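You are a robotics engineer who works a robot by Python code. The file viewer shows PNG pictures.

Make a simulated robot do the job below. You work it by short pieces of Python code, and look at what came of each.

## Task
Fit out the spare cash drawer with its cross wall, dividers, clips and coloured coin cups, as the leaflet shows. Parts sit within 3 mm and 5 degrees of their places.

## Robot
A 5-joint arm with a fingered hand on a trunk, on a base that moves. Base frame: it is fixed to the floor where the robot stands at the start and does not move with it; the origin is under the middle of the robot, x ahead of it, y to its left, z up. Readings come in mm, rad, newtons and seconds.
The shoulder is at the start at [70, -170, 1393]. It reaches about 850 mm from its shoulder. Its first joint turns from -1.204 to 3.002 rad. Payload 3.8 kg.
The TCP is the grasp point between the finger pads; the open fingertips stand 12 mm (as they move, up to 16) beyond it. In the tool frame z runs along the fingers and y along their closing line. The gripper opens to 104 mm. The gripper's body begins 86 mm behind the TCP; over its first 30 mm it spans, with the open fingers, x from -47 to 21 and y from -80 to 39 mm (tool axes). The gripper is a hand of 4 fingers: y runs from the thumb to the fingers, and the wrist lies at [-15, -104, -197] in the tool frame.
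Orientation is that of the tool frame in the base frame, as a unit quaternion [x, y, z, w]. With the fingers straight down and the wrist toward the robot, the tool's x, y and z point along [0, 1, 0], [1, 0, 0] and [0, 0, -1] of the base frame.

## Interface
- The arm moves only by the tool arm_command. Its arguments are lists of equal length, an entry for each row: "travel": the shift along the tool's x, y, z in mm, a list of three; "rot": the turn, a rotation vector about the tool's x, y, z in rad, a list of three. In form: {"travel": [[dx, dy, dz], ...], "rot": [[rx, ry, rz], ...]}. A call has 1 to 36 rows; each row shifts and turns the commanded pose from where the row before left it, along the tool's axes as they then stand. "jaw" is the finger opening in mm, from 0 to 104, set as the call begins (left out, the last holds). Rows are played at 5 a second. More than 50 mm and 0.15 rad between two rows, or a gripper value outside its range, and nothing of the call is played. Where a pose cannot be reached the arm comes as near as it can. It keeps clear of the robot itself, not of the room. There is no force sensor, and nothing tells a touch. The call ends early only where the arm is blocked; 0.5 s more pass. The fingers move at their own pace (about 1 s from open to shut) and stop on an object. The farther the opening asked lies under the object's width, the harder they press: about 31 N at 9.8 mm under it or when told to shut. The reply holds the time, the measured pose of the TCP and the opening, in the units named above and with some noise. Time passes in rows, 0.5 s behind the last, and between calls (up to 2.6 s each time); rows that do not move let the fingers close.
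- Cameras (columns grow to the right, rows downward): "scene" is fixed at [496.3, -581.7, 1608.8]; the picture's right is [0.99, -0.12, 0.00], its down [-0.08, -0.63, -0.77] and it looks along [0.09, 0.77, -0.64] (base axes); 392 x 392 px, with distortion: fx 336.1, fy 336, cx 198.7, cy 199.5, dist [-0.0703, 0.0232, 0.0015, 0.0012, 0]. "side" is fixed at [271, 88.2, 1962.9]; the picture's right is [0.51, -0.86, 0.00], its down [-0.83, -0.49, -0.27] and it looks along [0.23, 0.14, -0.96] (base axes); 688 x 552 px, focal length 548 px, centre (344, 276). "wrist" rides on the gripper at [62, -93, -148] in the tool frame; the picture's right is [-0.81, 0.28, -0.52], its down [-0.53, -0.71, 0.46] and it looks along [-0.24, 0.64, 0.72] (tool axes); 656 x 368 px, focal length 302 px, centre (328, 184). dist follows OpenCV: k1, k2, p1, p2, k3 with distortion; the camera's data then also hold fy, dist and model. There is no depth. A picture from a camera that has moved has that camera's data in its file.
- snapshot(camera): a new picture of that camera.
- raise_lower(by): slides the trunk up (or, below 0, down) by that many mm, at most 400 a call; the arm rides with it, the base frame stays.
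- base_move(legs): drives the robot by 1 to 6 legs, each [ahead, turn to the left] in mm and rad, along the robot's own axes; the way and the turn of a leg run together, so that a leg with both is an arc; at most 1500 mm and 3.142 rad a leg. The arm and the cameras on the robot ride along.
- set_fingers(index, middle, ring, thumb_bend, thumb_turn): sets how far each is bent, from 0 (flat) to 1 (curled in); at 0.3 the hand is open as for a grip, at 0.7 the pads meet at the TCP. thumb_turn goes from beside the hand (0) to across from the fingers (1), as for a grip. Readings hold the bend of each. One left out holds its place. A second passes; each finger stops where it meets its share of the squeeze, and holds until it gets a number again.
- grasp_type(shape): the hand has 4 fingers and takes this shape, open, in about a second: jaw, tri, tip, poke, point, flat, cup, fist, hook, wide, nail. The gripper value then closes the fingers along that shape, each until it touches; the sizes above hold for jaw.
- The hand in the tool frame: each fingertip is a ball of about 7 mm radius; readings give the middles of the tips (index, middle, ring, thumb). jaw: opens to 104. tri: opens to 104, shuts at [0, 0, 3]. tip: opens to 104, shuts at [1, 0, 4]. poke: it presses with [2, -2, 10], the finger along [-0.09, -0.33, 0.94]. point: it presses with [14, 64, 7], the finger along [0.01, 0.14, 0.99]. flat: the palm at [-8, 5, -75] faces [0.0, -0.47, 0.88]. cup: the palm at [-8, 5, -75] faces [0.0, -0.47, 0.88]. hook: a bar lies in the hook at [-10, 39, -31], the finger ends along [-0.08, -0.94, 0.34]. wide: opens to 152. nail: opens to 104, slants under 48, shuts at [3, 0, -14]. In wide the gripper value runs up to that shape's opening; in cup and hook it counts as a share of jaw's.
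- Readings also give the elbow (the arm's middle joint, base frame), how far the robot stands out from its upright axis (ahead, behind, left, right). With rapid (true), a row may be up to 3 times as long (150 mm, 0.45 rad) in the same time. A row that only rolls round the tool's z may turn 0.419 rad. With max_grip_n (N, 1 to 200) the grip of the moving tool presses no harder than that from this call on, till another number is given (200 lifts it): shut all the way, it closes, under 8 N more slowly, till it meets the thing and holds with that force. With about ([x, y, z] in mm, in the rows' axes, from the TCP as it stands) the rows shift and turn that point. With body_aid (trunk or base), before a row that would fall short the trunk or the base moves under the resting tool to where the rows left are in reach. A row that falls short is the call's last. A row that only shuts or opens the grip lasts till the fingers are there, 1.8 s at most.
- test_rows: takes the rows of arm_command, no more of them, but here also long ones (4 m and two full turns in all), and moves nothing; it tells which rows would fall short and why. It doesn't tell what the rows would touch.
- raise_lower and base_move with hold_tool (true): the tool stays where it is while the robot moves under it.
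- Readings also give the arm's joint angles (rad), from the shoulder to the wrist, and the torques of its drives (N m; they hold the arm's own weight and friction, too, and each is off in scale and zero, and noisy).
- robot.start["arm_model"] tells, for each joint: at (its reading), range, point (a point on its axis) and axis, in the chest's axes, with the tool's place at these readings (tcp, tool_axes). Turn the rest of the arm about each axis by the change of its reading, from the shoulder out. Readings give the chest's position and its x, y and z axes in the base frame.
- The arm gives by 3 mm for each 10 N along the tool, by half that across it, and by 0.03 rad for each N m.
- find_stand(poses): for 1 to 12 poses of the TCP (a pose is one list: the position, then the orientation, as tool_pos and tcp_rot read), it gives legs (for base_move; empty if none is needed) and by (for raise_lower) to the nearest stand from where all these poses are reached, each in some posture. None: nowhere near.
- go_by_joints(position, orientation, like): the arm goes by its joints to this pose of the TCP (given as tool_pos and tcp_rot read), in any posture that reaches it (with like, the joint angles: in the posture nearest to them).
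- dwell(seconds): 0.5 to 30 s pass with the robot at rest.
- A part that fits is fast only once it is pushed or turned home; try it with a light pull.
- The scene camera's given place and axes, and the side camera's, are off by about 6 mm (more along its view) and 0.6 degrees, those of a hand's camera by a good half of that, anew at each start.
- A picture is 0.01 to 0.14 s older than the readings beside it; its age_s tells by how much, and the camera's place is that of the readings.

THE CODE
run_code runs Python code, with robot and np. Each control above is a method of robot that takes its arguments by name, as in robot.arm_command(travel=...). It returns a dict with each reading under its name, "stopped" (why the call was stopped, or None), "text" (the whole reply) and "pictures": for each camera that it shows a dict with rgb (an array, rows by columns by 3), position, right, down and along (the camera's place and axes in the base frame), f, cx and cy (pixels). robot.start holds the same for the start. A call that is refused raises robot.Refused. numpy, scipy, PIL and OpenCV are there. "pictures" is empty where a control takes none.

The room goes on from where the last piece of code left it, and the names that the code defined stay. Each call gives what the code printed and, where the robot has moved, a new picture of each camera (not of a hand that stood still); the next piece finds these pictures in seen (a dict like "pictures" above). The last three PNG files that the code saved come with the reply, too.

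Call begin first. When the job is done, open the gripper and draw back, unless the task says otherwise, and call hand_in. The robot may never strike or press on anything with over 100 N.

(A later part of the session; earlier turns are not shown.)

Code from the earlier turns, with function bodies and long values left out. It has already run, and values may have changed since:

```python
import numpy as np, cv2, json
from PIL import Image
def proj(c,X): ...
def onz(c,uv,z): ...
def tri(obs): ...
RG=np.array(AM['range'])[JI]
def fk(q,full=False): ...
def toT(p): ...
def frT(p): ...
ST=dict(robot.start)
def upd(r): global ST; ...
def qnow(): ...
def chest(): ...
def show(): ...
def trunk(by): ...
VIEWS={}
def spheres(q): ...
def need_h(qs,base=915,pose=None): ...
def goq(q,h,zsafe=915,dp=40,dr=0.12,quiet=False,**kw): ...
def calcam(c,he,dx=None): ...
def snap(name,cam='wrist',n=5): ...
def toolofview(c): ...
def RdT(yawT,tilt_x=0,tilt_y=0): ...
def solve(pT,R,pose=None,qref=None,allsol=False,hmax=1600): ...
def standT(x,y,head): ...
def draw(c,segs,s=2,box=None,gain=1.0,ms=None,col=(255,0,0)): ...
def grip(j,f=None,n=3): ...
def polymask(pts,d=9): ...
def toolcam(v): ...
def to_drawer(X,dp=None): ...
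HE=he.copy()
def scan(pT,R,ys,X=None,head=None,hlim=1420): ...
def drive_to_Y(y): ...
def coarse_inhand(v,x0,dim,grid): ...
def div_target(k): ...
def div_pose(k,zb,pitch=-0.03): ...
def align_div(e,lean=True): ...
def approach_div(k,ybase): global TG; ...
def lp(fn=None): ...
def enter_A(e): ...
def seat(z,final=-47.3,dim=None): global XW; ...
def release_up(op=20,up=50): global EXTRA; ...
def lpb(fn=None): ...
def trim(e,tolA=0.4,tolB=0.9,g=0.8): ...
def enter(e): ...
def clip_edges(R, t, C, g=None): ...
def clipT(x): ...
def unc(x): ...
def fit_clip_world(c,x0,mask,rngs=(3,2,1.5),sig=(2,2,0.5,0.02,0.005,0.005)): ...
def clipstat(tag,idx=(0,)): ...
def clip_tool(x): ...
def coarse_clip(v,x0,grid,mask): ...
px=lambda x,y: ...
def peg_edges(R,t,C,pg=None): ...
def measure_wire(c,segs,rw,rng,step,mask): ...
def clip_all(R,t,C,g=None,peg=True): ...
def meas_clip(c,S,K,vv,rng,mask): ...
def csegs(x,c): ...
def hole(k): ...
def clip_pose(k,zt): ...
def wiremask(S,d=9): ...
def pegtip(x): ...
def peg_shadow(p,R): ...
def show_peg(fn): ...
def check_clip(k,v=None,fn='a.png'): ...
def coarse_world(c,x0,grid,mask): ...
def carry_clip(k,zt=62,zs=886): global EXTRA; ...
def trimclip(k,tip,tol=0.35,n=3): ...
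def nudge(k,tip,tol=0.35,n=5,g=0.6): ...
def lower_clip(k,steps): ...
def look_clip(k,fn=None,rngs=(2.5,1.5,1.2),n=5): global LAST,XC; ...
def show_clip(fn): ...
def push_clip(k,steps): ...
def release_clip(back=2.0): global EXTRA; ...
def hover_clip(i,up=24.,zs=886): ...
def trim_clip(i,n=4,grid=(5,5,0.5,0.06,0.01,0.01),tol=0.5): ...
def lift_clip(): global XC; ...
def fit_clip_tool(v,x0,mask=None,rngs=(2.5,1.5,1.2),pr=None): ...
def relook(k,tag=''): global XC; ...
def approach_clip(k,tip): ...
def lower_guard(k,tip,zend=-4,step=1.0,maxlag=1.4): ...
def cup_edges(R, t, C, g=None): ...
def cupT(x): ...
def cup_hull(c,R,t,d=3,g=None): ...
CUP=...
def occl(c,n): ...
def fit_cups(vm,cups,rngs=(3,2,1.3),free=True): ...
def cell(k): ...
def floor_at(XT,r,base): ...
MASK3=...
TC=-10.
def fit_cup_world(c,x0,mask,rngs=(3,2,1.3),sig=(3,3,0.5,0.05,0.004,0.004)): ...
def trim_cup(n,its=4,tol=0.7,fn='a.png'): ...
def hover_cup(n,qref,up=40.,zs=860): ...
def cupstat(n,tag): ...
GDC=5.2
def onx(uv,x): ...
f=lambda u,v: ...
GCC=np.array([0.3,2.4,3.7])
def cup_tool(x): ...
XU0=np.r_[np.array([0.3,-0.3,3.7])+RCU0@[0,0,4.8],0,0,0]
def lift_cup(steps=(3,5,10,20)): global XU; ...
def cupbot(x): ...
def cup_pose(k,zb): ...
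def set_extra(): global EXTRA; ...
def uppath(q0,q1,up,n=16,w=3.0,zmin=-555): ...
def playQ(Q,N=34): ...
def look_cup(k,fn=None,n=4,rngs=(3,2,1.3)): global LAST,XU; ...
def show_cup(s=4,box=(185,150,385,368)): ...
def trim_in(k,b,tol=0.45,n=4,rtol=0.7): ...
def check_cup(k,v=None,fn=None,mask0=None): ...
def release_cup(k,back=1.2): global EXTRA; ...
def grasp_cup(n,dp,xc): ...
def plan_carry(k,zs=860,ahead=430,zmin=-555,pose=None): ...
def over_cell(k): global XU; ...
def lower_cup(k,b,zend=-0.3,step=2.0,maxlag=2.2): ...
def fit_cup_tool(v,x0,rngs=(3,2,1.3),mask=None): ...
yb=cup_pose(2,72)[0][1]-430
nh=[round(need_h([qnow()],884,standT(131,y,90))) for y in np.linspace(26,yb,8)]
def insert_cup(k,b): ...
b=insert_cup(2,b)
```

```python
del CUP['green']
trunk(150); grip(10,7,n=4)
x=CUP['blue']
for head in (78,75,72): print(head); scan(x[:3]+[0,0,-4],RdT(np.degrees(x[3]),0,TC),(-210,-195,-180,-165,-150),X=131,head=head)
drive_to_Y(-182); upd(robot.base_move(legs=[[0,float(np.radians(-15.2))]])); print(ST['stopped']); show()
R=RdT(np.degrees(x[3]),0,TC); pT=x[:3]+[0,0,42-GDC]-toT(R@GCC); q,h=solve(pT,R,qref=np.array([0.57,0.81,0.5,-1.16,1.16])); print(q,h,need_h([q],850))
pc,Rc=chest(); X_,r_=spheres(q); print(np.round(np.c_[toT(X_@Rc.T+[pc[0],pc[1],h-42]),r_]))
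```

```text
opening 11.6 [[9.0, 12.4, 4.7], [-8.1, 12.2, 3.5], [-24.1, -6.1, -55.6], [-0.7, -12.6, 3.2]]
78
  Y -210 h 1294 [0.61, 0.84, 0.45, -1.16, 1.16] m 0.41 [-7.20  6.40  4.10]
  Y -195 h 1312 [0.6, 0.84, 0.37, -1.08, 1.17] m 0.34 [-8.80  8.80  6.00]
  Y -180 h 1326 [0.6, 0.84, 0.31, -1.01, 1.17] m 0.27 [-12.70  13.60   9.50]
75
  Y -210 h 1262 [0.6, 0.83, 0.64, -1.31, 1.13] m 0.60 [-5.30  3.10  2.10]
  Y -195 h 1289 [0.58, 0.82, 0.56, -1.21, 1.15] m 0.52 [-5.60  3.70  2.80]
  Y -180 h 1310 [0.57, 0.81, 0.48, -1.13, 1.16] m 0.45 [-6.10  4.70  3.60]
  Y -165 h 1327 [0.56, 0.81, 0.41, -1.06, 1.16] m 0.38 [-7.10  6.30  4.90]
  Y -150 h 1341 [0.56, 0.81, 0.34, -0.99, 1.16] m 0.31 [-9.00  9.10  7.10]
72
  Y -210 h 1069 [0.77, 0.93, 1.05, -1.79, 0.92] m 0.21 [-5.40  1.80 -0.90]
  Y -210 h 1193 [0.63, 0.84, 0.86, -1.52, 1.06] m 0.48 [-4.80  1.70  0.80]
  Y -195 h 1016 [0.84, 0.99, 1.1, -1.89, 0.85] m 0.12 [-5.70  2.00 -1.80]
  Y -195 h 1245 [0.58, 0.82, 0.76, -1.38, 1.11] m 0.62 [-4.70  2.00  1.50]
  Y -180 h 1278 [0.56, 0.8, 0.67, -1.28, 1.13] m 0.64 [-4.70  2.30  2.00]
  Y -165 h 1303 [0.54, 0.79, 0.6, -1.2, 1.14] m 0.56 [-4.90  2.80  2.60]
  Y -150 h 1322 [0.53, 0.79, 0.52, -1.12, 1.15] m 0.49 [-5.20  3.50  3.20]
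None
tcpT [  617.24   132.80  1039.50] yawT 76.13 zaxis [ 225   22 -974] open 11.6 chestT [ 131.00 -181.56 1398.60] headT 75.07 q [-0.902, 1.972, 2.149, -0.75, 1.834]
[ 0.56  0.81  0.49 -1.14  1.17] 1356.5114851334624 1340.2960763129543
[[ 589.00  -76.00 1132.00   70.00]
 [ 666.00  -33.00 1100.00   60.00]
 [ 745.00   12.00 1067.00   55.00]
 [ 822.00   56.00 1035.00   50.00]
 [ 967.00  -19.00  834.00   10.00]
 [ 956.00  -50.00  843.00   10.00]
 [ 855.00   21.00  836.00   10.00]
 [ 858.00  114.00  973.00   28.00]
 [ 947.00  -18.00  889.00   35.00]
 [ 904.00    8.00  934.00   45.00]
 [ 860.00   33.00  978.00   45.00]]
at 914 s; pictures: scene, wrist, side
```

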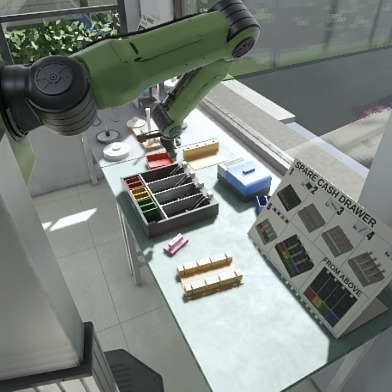

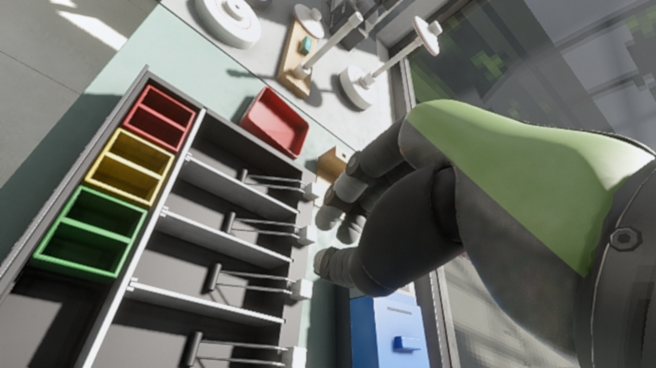

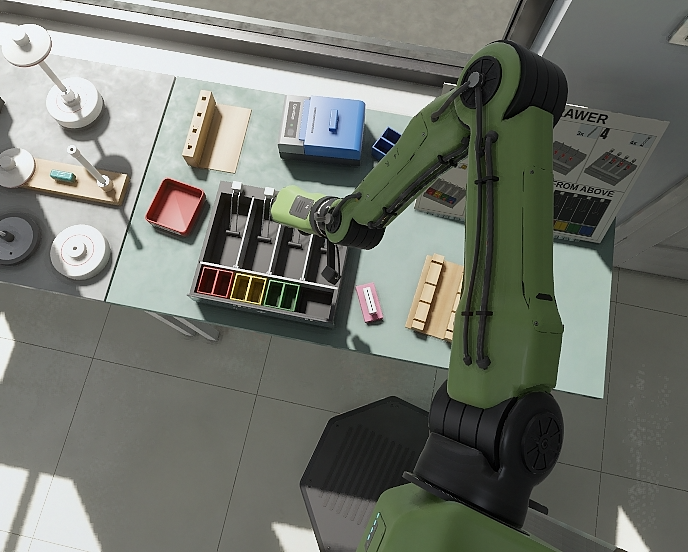

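```python
def leafdist(q,h,pose=None):
    pc,Rc=pose or chest(); X_,r_=spheres(q); P=toT(X_@Rc.T+[pc[0],pc[1],h]); A=np.array([779,810.]); B=np.array([930,1064.]); d=B-A
    t=np.clip(((P[:,[0,2]]-A)@d)/(d@d),0,1); e=np.linalg.norm(P[:,[0,2]]-A-t[:,None]*d,axis=1); return (np.hypot(e,np.maximum(0,P[:,1]+82.5))-r_).min()
qc=qnow(); lin=lambda a,b,n=14:[a+(b-a)*s for s in np.linspace(0,1,n)]
print('direct',need_h(lin(qc,q),884),np.round([leafdist(a,1480) for a in lin(qc,q)]))
rs=np.random.RandomState(0); best=None
for k in range(400):
    v=np.clip((qc+q)/2+rs.randn(5)*[0.4,0.4,0.6,0.5,0.15],RG[:,0]+.1,RG[:,1]-.1); v[1]=max(v[1],0.7); v[2]=np.clip(v[2],0.4,2.25); cost=np.abs(v-qc).sum()+np.abs(v-q).sum()+0.3*np.linalg.norm(v-(qc+q)/2)
    if best is not None and cost>best[0]: continue
    P=lin(qc,v)+lin(v,q)
    if need_h(P,895)<1475 and min(leafdist(a,1480) for a in P)>leafdist(q,1480)-3: best=(cost,v)
print(best,leafdist(q,1480)); v=best[1]; P=lin(qc,v,8)+lin(v,q,8); pc,Rc=chest()
for a in P: print(np.round(toT(pc+Rc@fk(a)[0])+[0,0,1480-pc[2]]),round(leafdist(a,1480)))
```

```text
direct 10386.336754959952 [ 336.00  309.00  281.00  255.00  234.00  216.00  195.00  170.00  139.00  101.00   61.00   39.00   38.00   32.00]
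(np.float64(5.494659975655174), array([-0.09,  0.89,  1.45, -0.99,  1.52])) 32.26836159119124
[  616.00   133.00  1121.00] 336
[  683.00   146.00  1145.00] 308
[  743.00   143.00  1162.00] 278
[  793.00   129.00  1166.00] 247
[  829.00   111.00  1155.00] 218
[  849.00    96.00  1130.00] 186
[  852.00    90.00  1092.00] 155
[  836.00    98.00  1046.00] 147
[  836.00    98.00  1046.00] 147
[  869.00    83.00  1043.00] 124
[  895.00    67.00  1040.00] 103
[  913.00    50.00  1034.00] 86
[  924.00    34.00  1028.00] 70
[  927.00    19.00  1020.00] 56
[  922.00     7.00  1012.00] 43
[ 911.00   -2.00 1004.00] 32
at 914 s; pictures: none, as the robot has not moved
```

```python
trunk(1480-chest()[0][2]); goq(v,1480,zsafe=895,dp=30,dr=0.1); goq(q,1480,zsafe=895,dp=20,dr=0.06); upd(robot.dwell(seconds=0.5))
trunk(h+30-chest()[0][2]); dp,xc=trim_cup('blue',2,tol=1.5); trunk(dp[2]+42); dp,xc=trim_cup('blue',3); show()
```

```text
tcpT [  837.53    97.42  1045.20] yawT 5.27 zaxis [ 247  190 -950] open 11.6 chestT [ 131.48 -182.58 1481.10] headT 75.09 q [-0.086, 0.892, 1.445, -0.981, 1.518]
tcpT [ 912.46   -1.36 1004.20] yawT -22.33 zaxis [ -60 -159 -985] open 11.6 chestT [ 131.95 -183.92 1479.20] headT 75.09 q [0.553, 0.812, 0.508, -1.145, 1.171]
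blue [914.01  -2.29 839.64] [-24.37  -0.02  -0.12] 189 err [ -0.36   0.82 -74.75] [ -1.04   6.14 -35.79]
blue [914.09  -2.20 839.64] [-24.35   0.01  -0.12] 190 err [ -0.37  -0.35 -74.73] [ 0.74 -7.10 -1.45]
blue [914.19  -2.44 839.68] [-24.53  -0.03  -0.13] 155 err [ -0.22  -0.26 -41.85] [-0.31 -6.58 -4.64]
tcpT [912.59  -0.13 880.50] yawT -24.25 zaxis [ -76 -158 -985] open 11.6 chestT [ 131.68 -182.33 1346.10] headT 75.09 q [0.579, 0.817, 0.501, -1.182, 1.175]
at 930 s; pictures: scene, wrist, side, a.png
```

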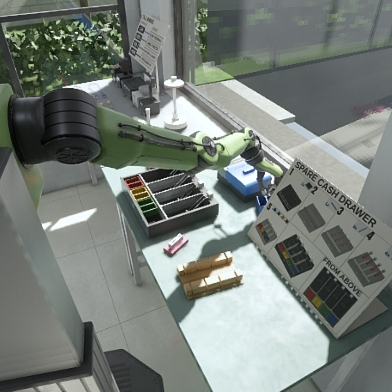

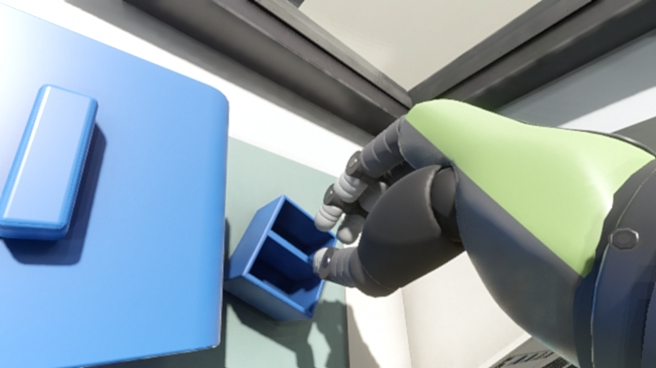

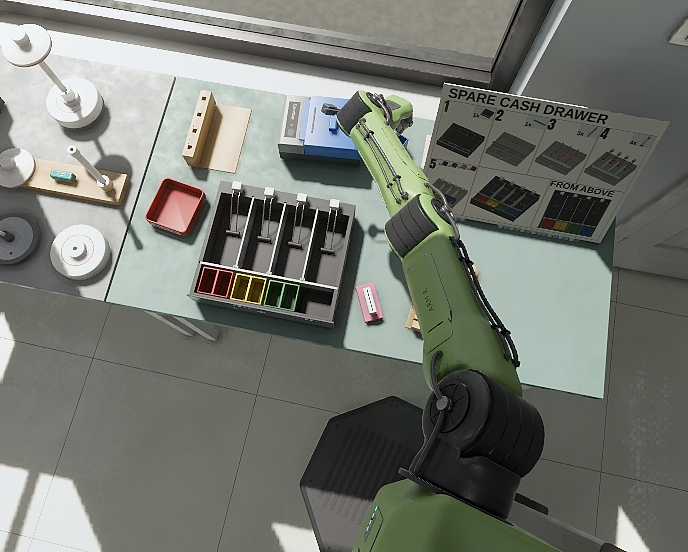

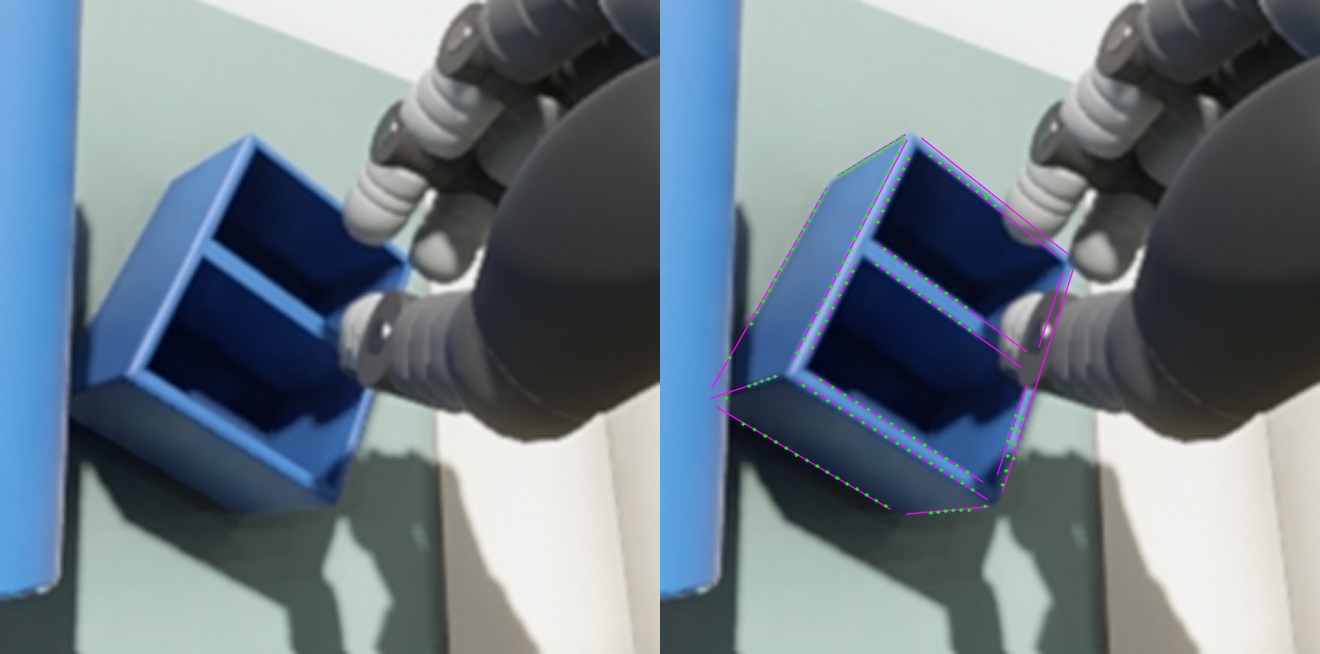

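```python
c=calcam(VIEWS['g'],HE)
e1=toT(onz(c,(228,110),886)); e2=toT(onz(c,(221,343),886)); print(e1,e2,toT(c['position']))
c2=calcam(VIEWS['k4'],HE)
print('handle',[toT(tri([(c,a),(c2,b)])[0]) for a,b in (((70,225),(297,91)),((98,100),(308,68)))])
BOXP=np.array([[e1[0]+20,e1[1]-3,886],[e2[0]-5,e2[1]-3,886],[e2[0]-5,e2[1]+40,886],[e1[0]+20,e1[1]+40,886]])
def occl(c,n): return polymask(np.clip(proj(c,frT(BOXP)),-3000,3000),3) if n=='blue' else np.zeros((368,656),np.uint8)
def cupstat(n,tag):
    v=snap('g',n=3); c=calcam(v,HE); p,R=toolofview(v); x,S,m=fit_cup_world(c,CUP[n],MASK3|occl(c,n),rngs=(4,2.5,1.5),sig=(3,3,1.5,0.05,0.03,0.03))
    print(tag,x[:3],np.degrees(x[3:]),'gc rel',toT(p+R@GCC)-x[:3],ST['fingertips'],ST['joint torques'][:5]); box=(225,165,405,345)
    return np.hstack([draw(c,[],4,box),draw(c,S,4,box,col=(255,0,255))])
CUP['blue'][[0,1,3]]=xc[[0,1,3]]
trunk(dp[2]+17); dp,xc=trim_cup('blue',5,tol=0.6); CUP['blue'][[0,1,3]]=xc[[0,1,3]]
```

```text
[ 968.14   74.73  886.00] [ 862.15   65.03  886.00] [  864.41   117.90  1009.69]
handle [array([ 896.81,  122.39,  895.82]), array([ 943.28,  125.99,  894.19])]
blue [914.43  -1.78 839.47] [-24.65  -0.02  -0.05] 120 err [  0.09   0.44 -17.08] [-0.06 -5.34 -5.81]
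at 931 s; pictures: scene, wrist, side, a.png
```

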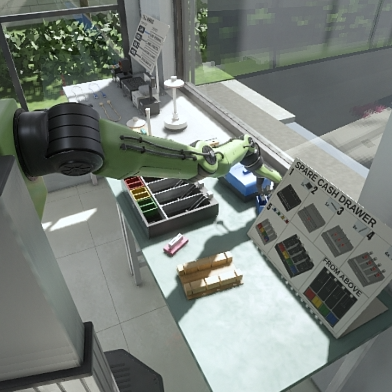

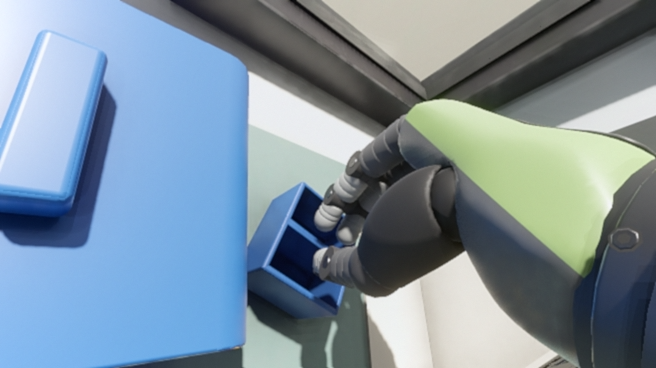

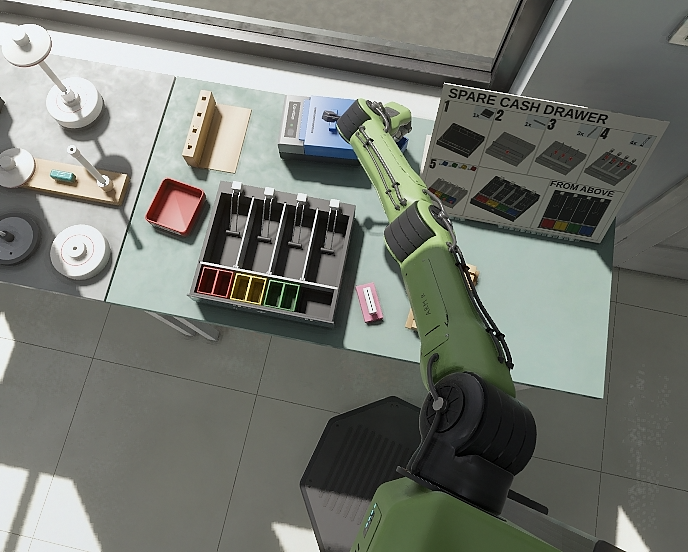

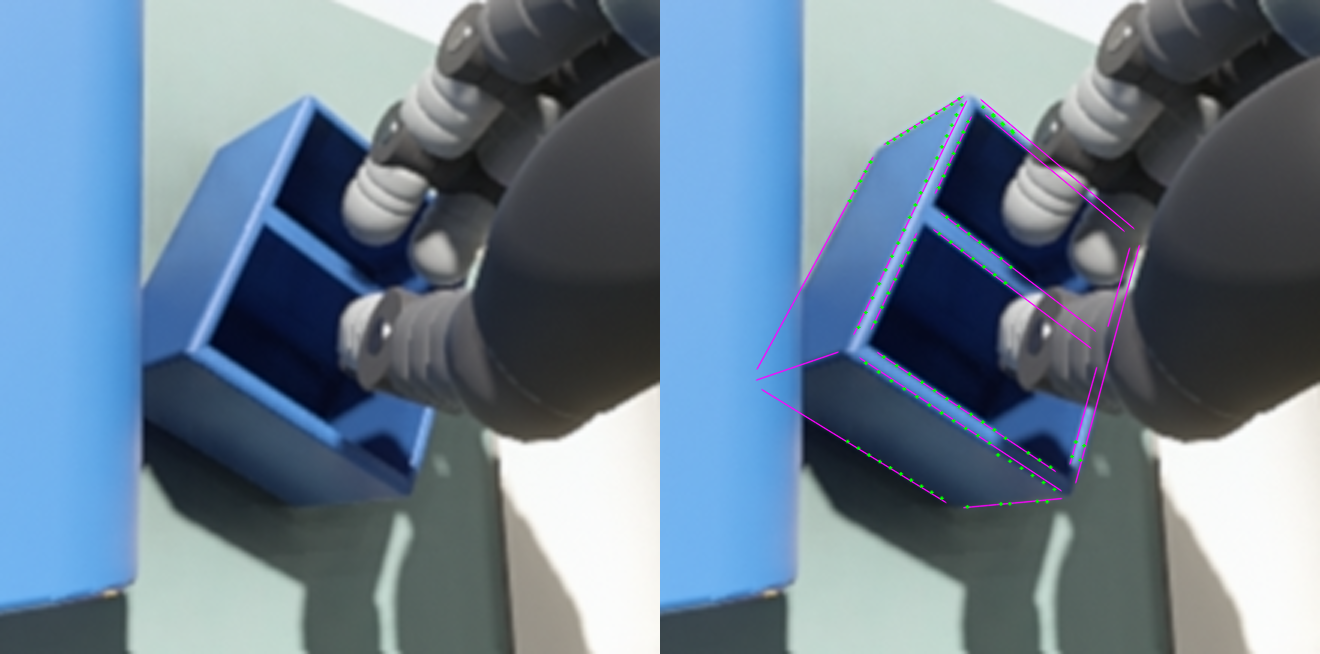

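```python
n='blue'; trunk(dp[2]+6); im0=cupstat(n,'half'); v=VIEWS['g']; c=calcam(v,HE); p,R=toolofview(v); x,_,_=fit_cup_world(c,CUP[n],MASK3|occl(c,n)); dz=x[2]-5.5-toT(p+R@GCC)[2]
trunk(float(np.clip(dz,-7.5,-4.5))); im1=cupstat(n,'down'); grip(0,7,n=6); im2=cupstat(n,'shut')
Image.fromarray(np.vstack([im1,im2])).resize((960,960)).save('b.png')
for d in (3,5,10,20,25): trunk(d); print(ST['opening'],ST['fingertips'])
v=snap('l',n=4); XU,S,m,sd=fit_cup_tool(v,XU0.copy(),(6,4,3,2,1.3)); print(XU[:3],np.degrees(XU[3:]),len(m)); Image.fromarray(draw(toolcam(v),S,4,(225,165,405,345),col=(255,0,255))).save('a.png')
```

```text
half [913.41  -1.68 839.97] [-24.36  -0.06  -0.52] gc rel [ 0.61  0.15  0.11] [[9.0, 12.4, 4.7], [-8.1, 12.2, 3.5], [-24.1, -6.1, -55.6], [-0.7, -12.6, 3.2]] [9.52, 12.26, 0.22, 3.66, -0.15]
down [915.19  -3.21 838.73] [-23.85  -0.08  -0.17] gc rel [-0.42  1.14 -4.73] [[9.0, 12.4, 4.7], [-8.1, 12.2, 3.5], [-24.1, -6.1, -55.6], [-0.7, -12.6, 3.2]] [10.26, 12.14, 0.34, 3.46, -0.09]
opening 0.0 [[8.6, 5.8, 3.1], [-7.8, 5.2, 4.2], [-25.1, -6.0, -64.0], [0.5, -7.1, 2.9]]
shut [912.87  -1.93 839.63] [-25.74   2.39  -0.47] gc rel [ 1.73 -0.02 -5.78] [[8.6, 5.8, 3.1], [-7.8, 5.2, 4.2], [-25.1, -6.0, -64.0], [0.5, -7.1, 2.9]] [10.01, 12.36, 0.11, 3.92, -0.12]
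0.0 [[8.6, 5.8, 3.1], [-7.8, 5.2, 4.2], [-26.5, -4.2, -66.3], [0.5, -7.1, 2.9]]
0.0 [[8.6, 5.8, 3.1], [-7.8, 5.2, 4.2], [-26.5, -4.2, -66.3], [0.5, -7.1, 2.9]]
0.0 [[8.6, 5.8, 3.1], [-7.8, 5.2, 4.2], [-26.5, -4.2, -66.3], [0.5, -7.1, 2.9]]
0.0 [[8.6, 5.8, 3.1], [-7.8, 5.2, 4.2], [-26.5, -4.2, -66.3], [0.5, -7.1, 2.9]]
0.0 [[8.6, 5.8, 3.1], [-7.8, 5.2, 4.2], [-26.5, -4.2, -66.3], [0.5, -7.1, 2.9]]
[-1.88 -0.13  0.06] [ 0.97  0.84 -0.12] 144
at 939 s; pictures: scene, wrist, side, b.png, a.png
```

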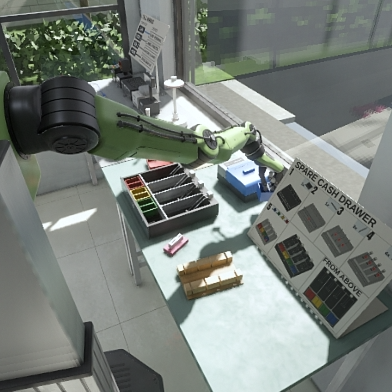

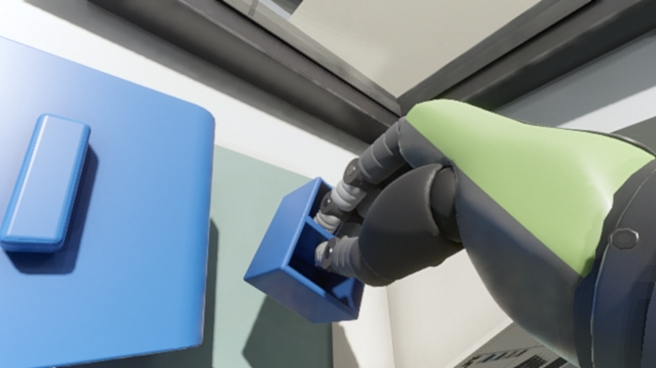

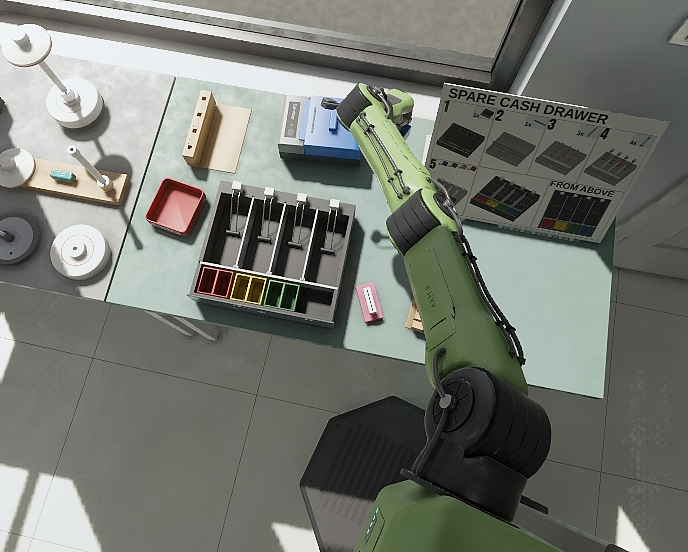

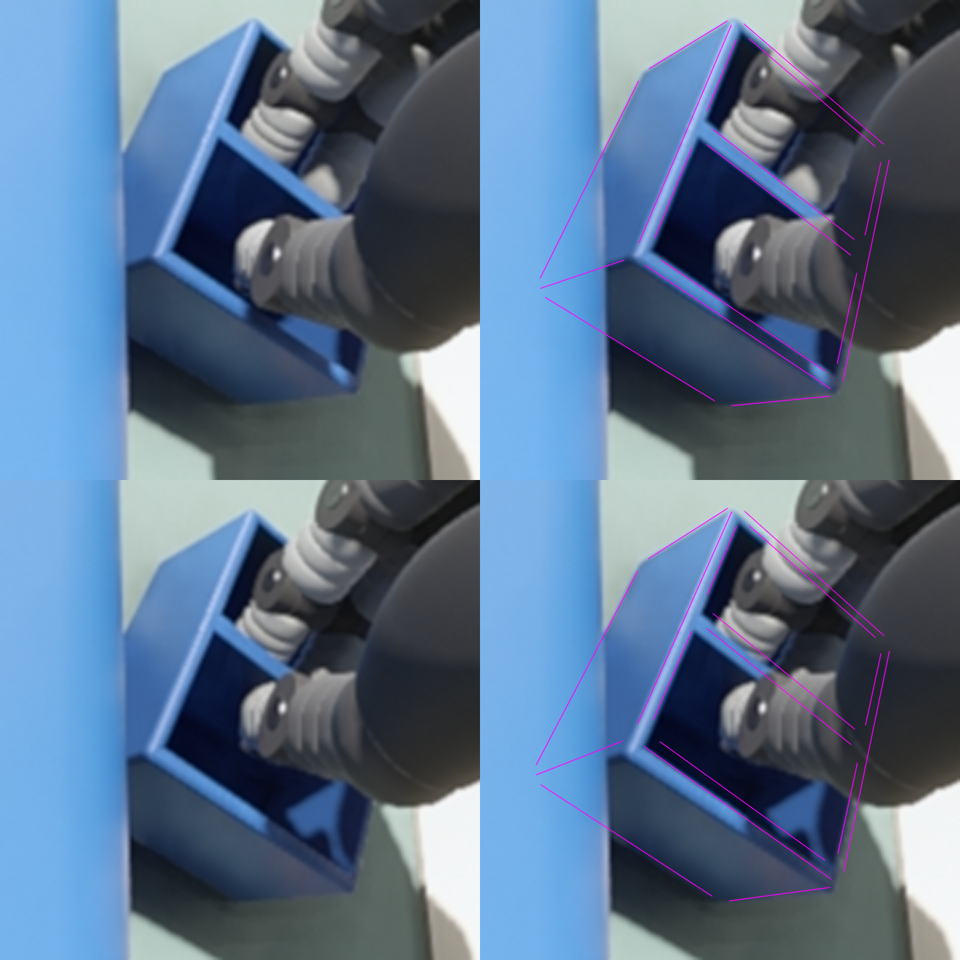

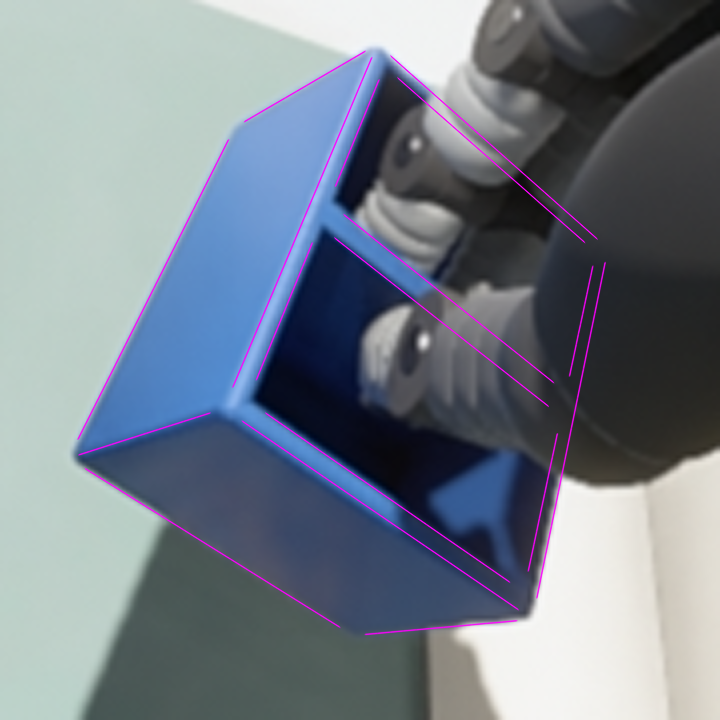

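```python
def inhand(tag=''):
    global XU
    v=snap('l',n=3); XU,S,m,sd=fit_cup_tool(v,XU,(4,3,2,1.3)); print(tag,XU[:3],np.degrees(XU[3:]),len(m))
upd(robot.dwell(seconds=4)); inhand('dwell'); assert XU[2]<1.0
set_extra(); trunk(1482-chest()[0][2]); inhand('top'); assert XU[2]<1.0
pc=toT(chest()[0]); print([round(need_h([qnow()],884,standT(pc[0],pc[1],hd))) for hd in (75,78,81,84,87,90)],[round(leafdist(qnow(),1482,standT(pc[0],pc[1],hd))) for hd in (75,78,81,84,87,90)])
upd(robot.base_move(legs=[[0,float(np.radians(15.0))]])); show(); inhand('turned')
Q=plan_carry(3,884,zmin=-505)
```

```text
dwell [-1.58  0.37 -0.17] [-0.61  3.14 -1.96] 137
top [-1.48 -0.12 -0.84] [ 0.14  2.70 -0.97] 141
[1417, 1419, 1419, 1419, 1419, 1419] [32, 72, 110, 150, 190, 230]
tcpT [  837.96   197.72  1015.40] yawT -9.27 zaxis [ -34 -175 -984] open 0.0 chestT [ 132.18 -182.41 1481.40] headT 90.23 q [0.578, 0.817, 0.506, -1.187, 1.175]
turned [-1.58  0.17 -0.06] [ 0.62  3.45 -1.20] 142
[-0.92  1.98  2.12 -0.70  1.86] 1286.303313373786 [ 4.00  2.00  1.00  2.00  4.00  5.00  6.00  7.00  6.00  5.00  4.00  4.00  3.00  3.00  2.00  1.00  0.00] 1451.2296962267146
[ 0.58  0.82  0.51 -1.19  1.18] [  838.00   197.00  1017.00] 1423
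[ 0.35  0.77  0.79 -1.16  1.20] [ 807.00  210.00  987.00] 1451
[ 0.12  0.78  1.07 -1.12  1.23] [ 780.00  206.00  976.00] 1440
[-0.14  0.84  1.34 -1.06  1.29] [ 754.00  185.00  976.00] 1441
[-0.42  0.94  1.56 -0.97  1.38] [ 720.00  150.00  976.00] 1440
[-0.65  1.10  1.74 -0.87  1.49] [ 688.00  135.00  996.00] 1420
[-0.81  1.35  1.89 -0.80  1.61] [  648.00   160.00  1034.00] 1382
[-0.89  1.66  2.02 -0.74  1.73] [  591.00   208.00  1078.00] 1338
[-0.92  1.98  2.12 -0.70  1.86] [  518.00   248.00  1117.00] 1298
at 946 s; pictures: scene, wrist, side
```

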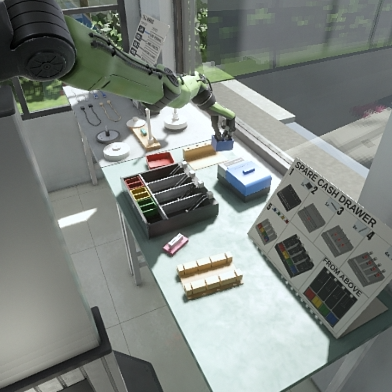

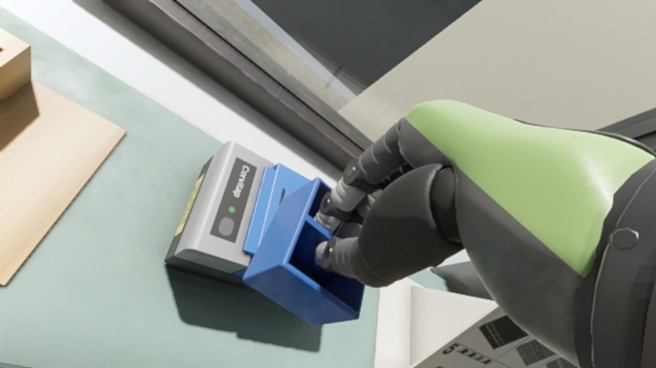

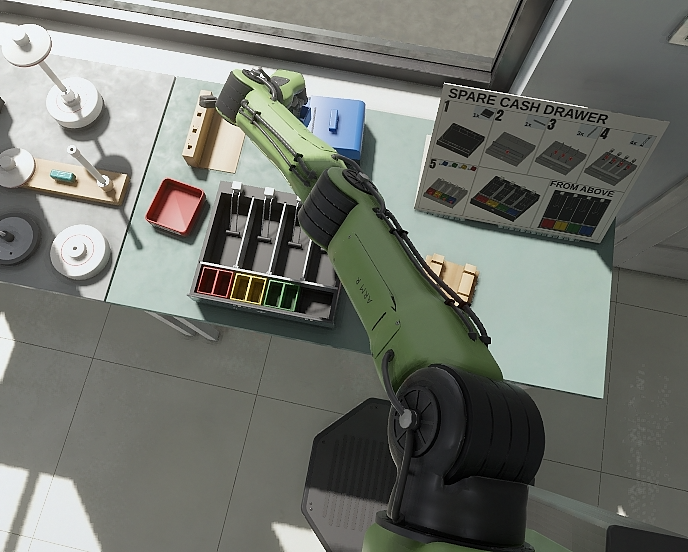

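```python
playQ(Q); show(); inhand('swung'); trunk(-130)
drive_to_Y(cup_pose(3,72)[0][1]-430); b=over_cell(3)
```

```text
rows 34 max 22.25500625594053 0.07264658116469457
tcpT [  518.50   246.85  1116.80] yawT 90.94 zaxis [ 185   63 -981] open 0.0 chestT [ 132.27 -182.76 1481.40] headT 90.23 q [-0.915, 1.979, 2.124, -0.705, 1.862]
swung [-2.07  0.60 -0.32] [ 0.51  4.23 -2.08] 130
[-1.95  0.28 -0.81] [ 0.53  4.08 -2.22]
[-0.89  1.92  2.14 -0.71  1.79] 1284.9038008716145
tcpT [ 517.60   90.00  920.60] yawT 91.82 zaxis [ 180   79 -980] open 0.0 chestT [ 132.39 -335.94 1286.00] headT 90.33 q [-0.887, 1.92, 2.138, -0.705, 1.791]
inhand [-2.05 -0.29 -1.53] [ 0.75  3.26 -2.10] 130 | bot [ 0.19 -2.60 74.12] turn [-0.98 -0.39 -0.16] | d [ 0.39 -0.22  0.05] 131 [8.14, 7.68, 0.17, 0.12]
inhand [-2.28 -0.39 -1.73] [ 0.87  3.32 -1.19] 133 | bot [ 0.51 -0.73 74.40] turn [-0.79 -0.46 -1.05] | d [ 1.23  0.57  0.39] 127 [8.12, 7.78, 0.21, -0.05]
inhand [-2.26 -0.44 -1.89] [ 0.85  3.28 -1.20] 134 | bot [-0.65  0.59 74.74] turn [-0.33  0.31  0.01] | d [ 0.95 -0.28  0.44] 129 [8.48, 7.41, 0.43, -0.39]
inhand [-2.43 -0.28 -1.51] [ 0.75  3.01 -0.85] 133 | bot [-0.02  0.26 51.88] turn [-0.31  0.42 -0.36] | d [ 1.26  0.49  0.59] 127 [8.61, 6.74, 0.17, -0.35]
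at 964 s; pictures: scene, wrist, side, a.png
```

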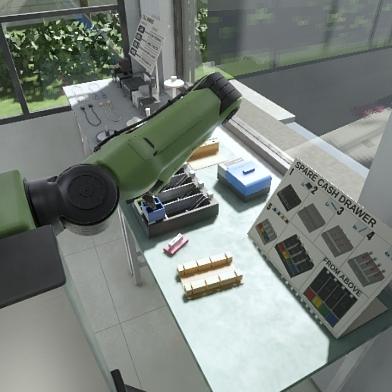

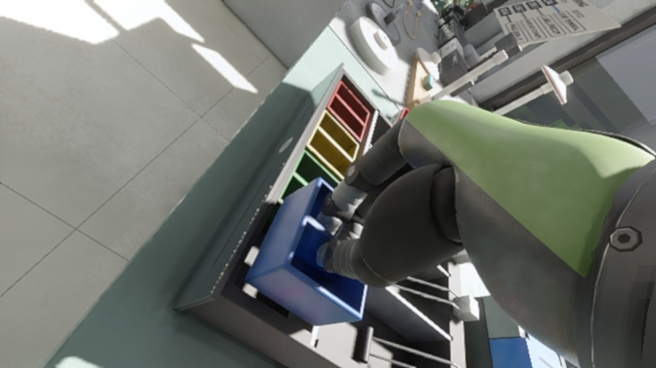

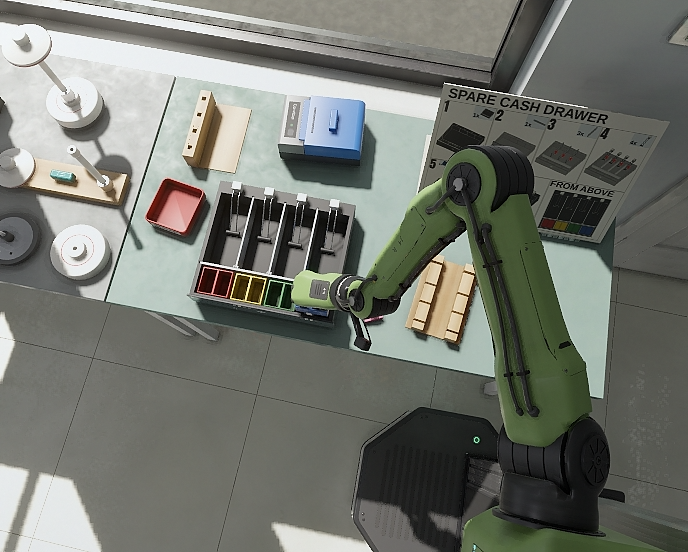

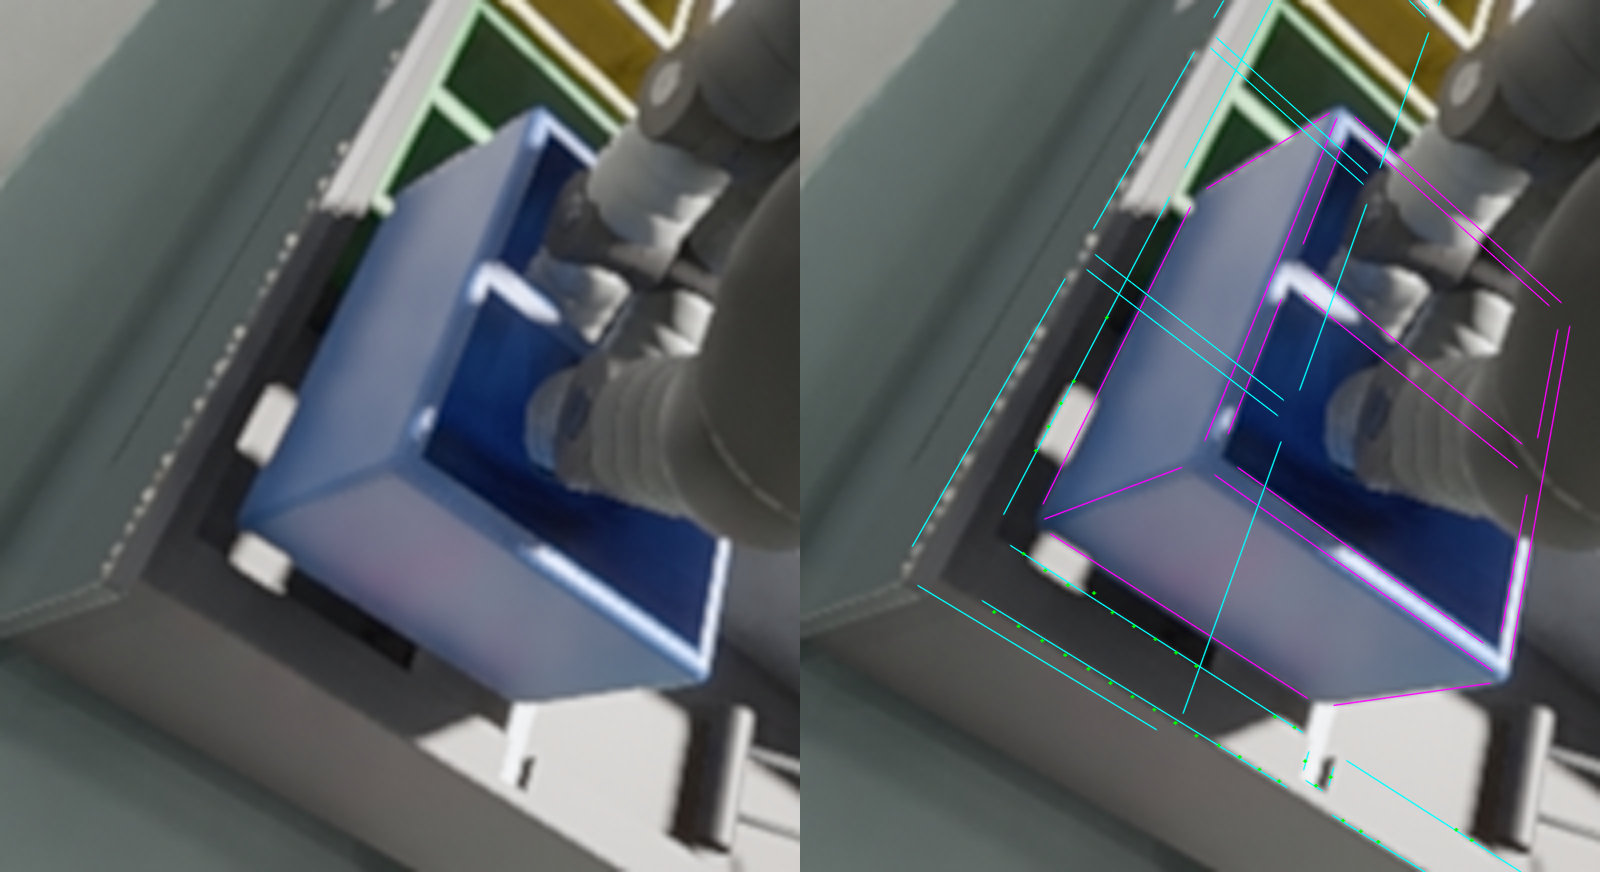

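```python
k=3
for z in (44,30,17):
    trunk(z-b[2]); b=look_cup(k,rngs=(2.5,2,1.3))
Image.fromarray(show_cup()).save('b.png')
b=trim_in(k,b,0.7,2,rtol=1.0); print('tcp',to_drawer(LAST['p'])-cell(k)); Image.fromarray(show_cup()).save('a.png')
```

```text
inhand [-2.05  0.00 -1.22] [ 0.06  3.46 -1.49] 95 | bot [  0.08   0.27  43.04] turn [-0.13  1.10  0.23] | d [ 0.54 -0.49 -0.58] 110 [9.05, 6.6, 0.4, 0.11]
inhand [-2.07 -0.02 -0.88] [-0.43  3.33 -0.88] 82 | bot [-0.11  0.53 30.39] turn [-0.18  1.57 -0.32] | d [-0.17  0.67  0.51] 100 [8.96, 6.34, 0.24, -0.28]
inhand [-2.19  0.00 -0.66] [-0.58  2.92 -0.82] 77 | bot [  0.02   0.75  16.75] turn [-0.48  1.70 -0.43] | d [ 0.06 -0.45  0.61] 67 [8.28, 6.6, 0.17, -0.49]
inhand [-2.62  0.02 -0.40] [-0.70  2.55 -1.08] 76 | bot [  0.53   0.13  16.31] turn [-0.43  0.03  0.13] | d [ 0.72  0.34  0.91] 68 [9.44, 7.01, 0.22, -0.23]
tcp [-2.01 -0.19 54.88]
at 968 s; pictures: scene, wrist, side, b.png, a.png
```

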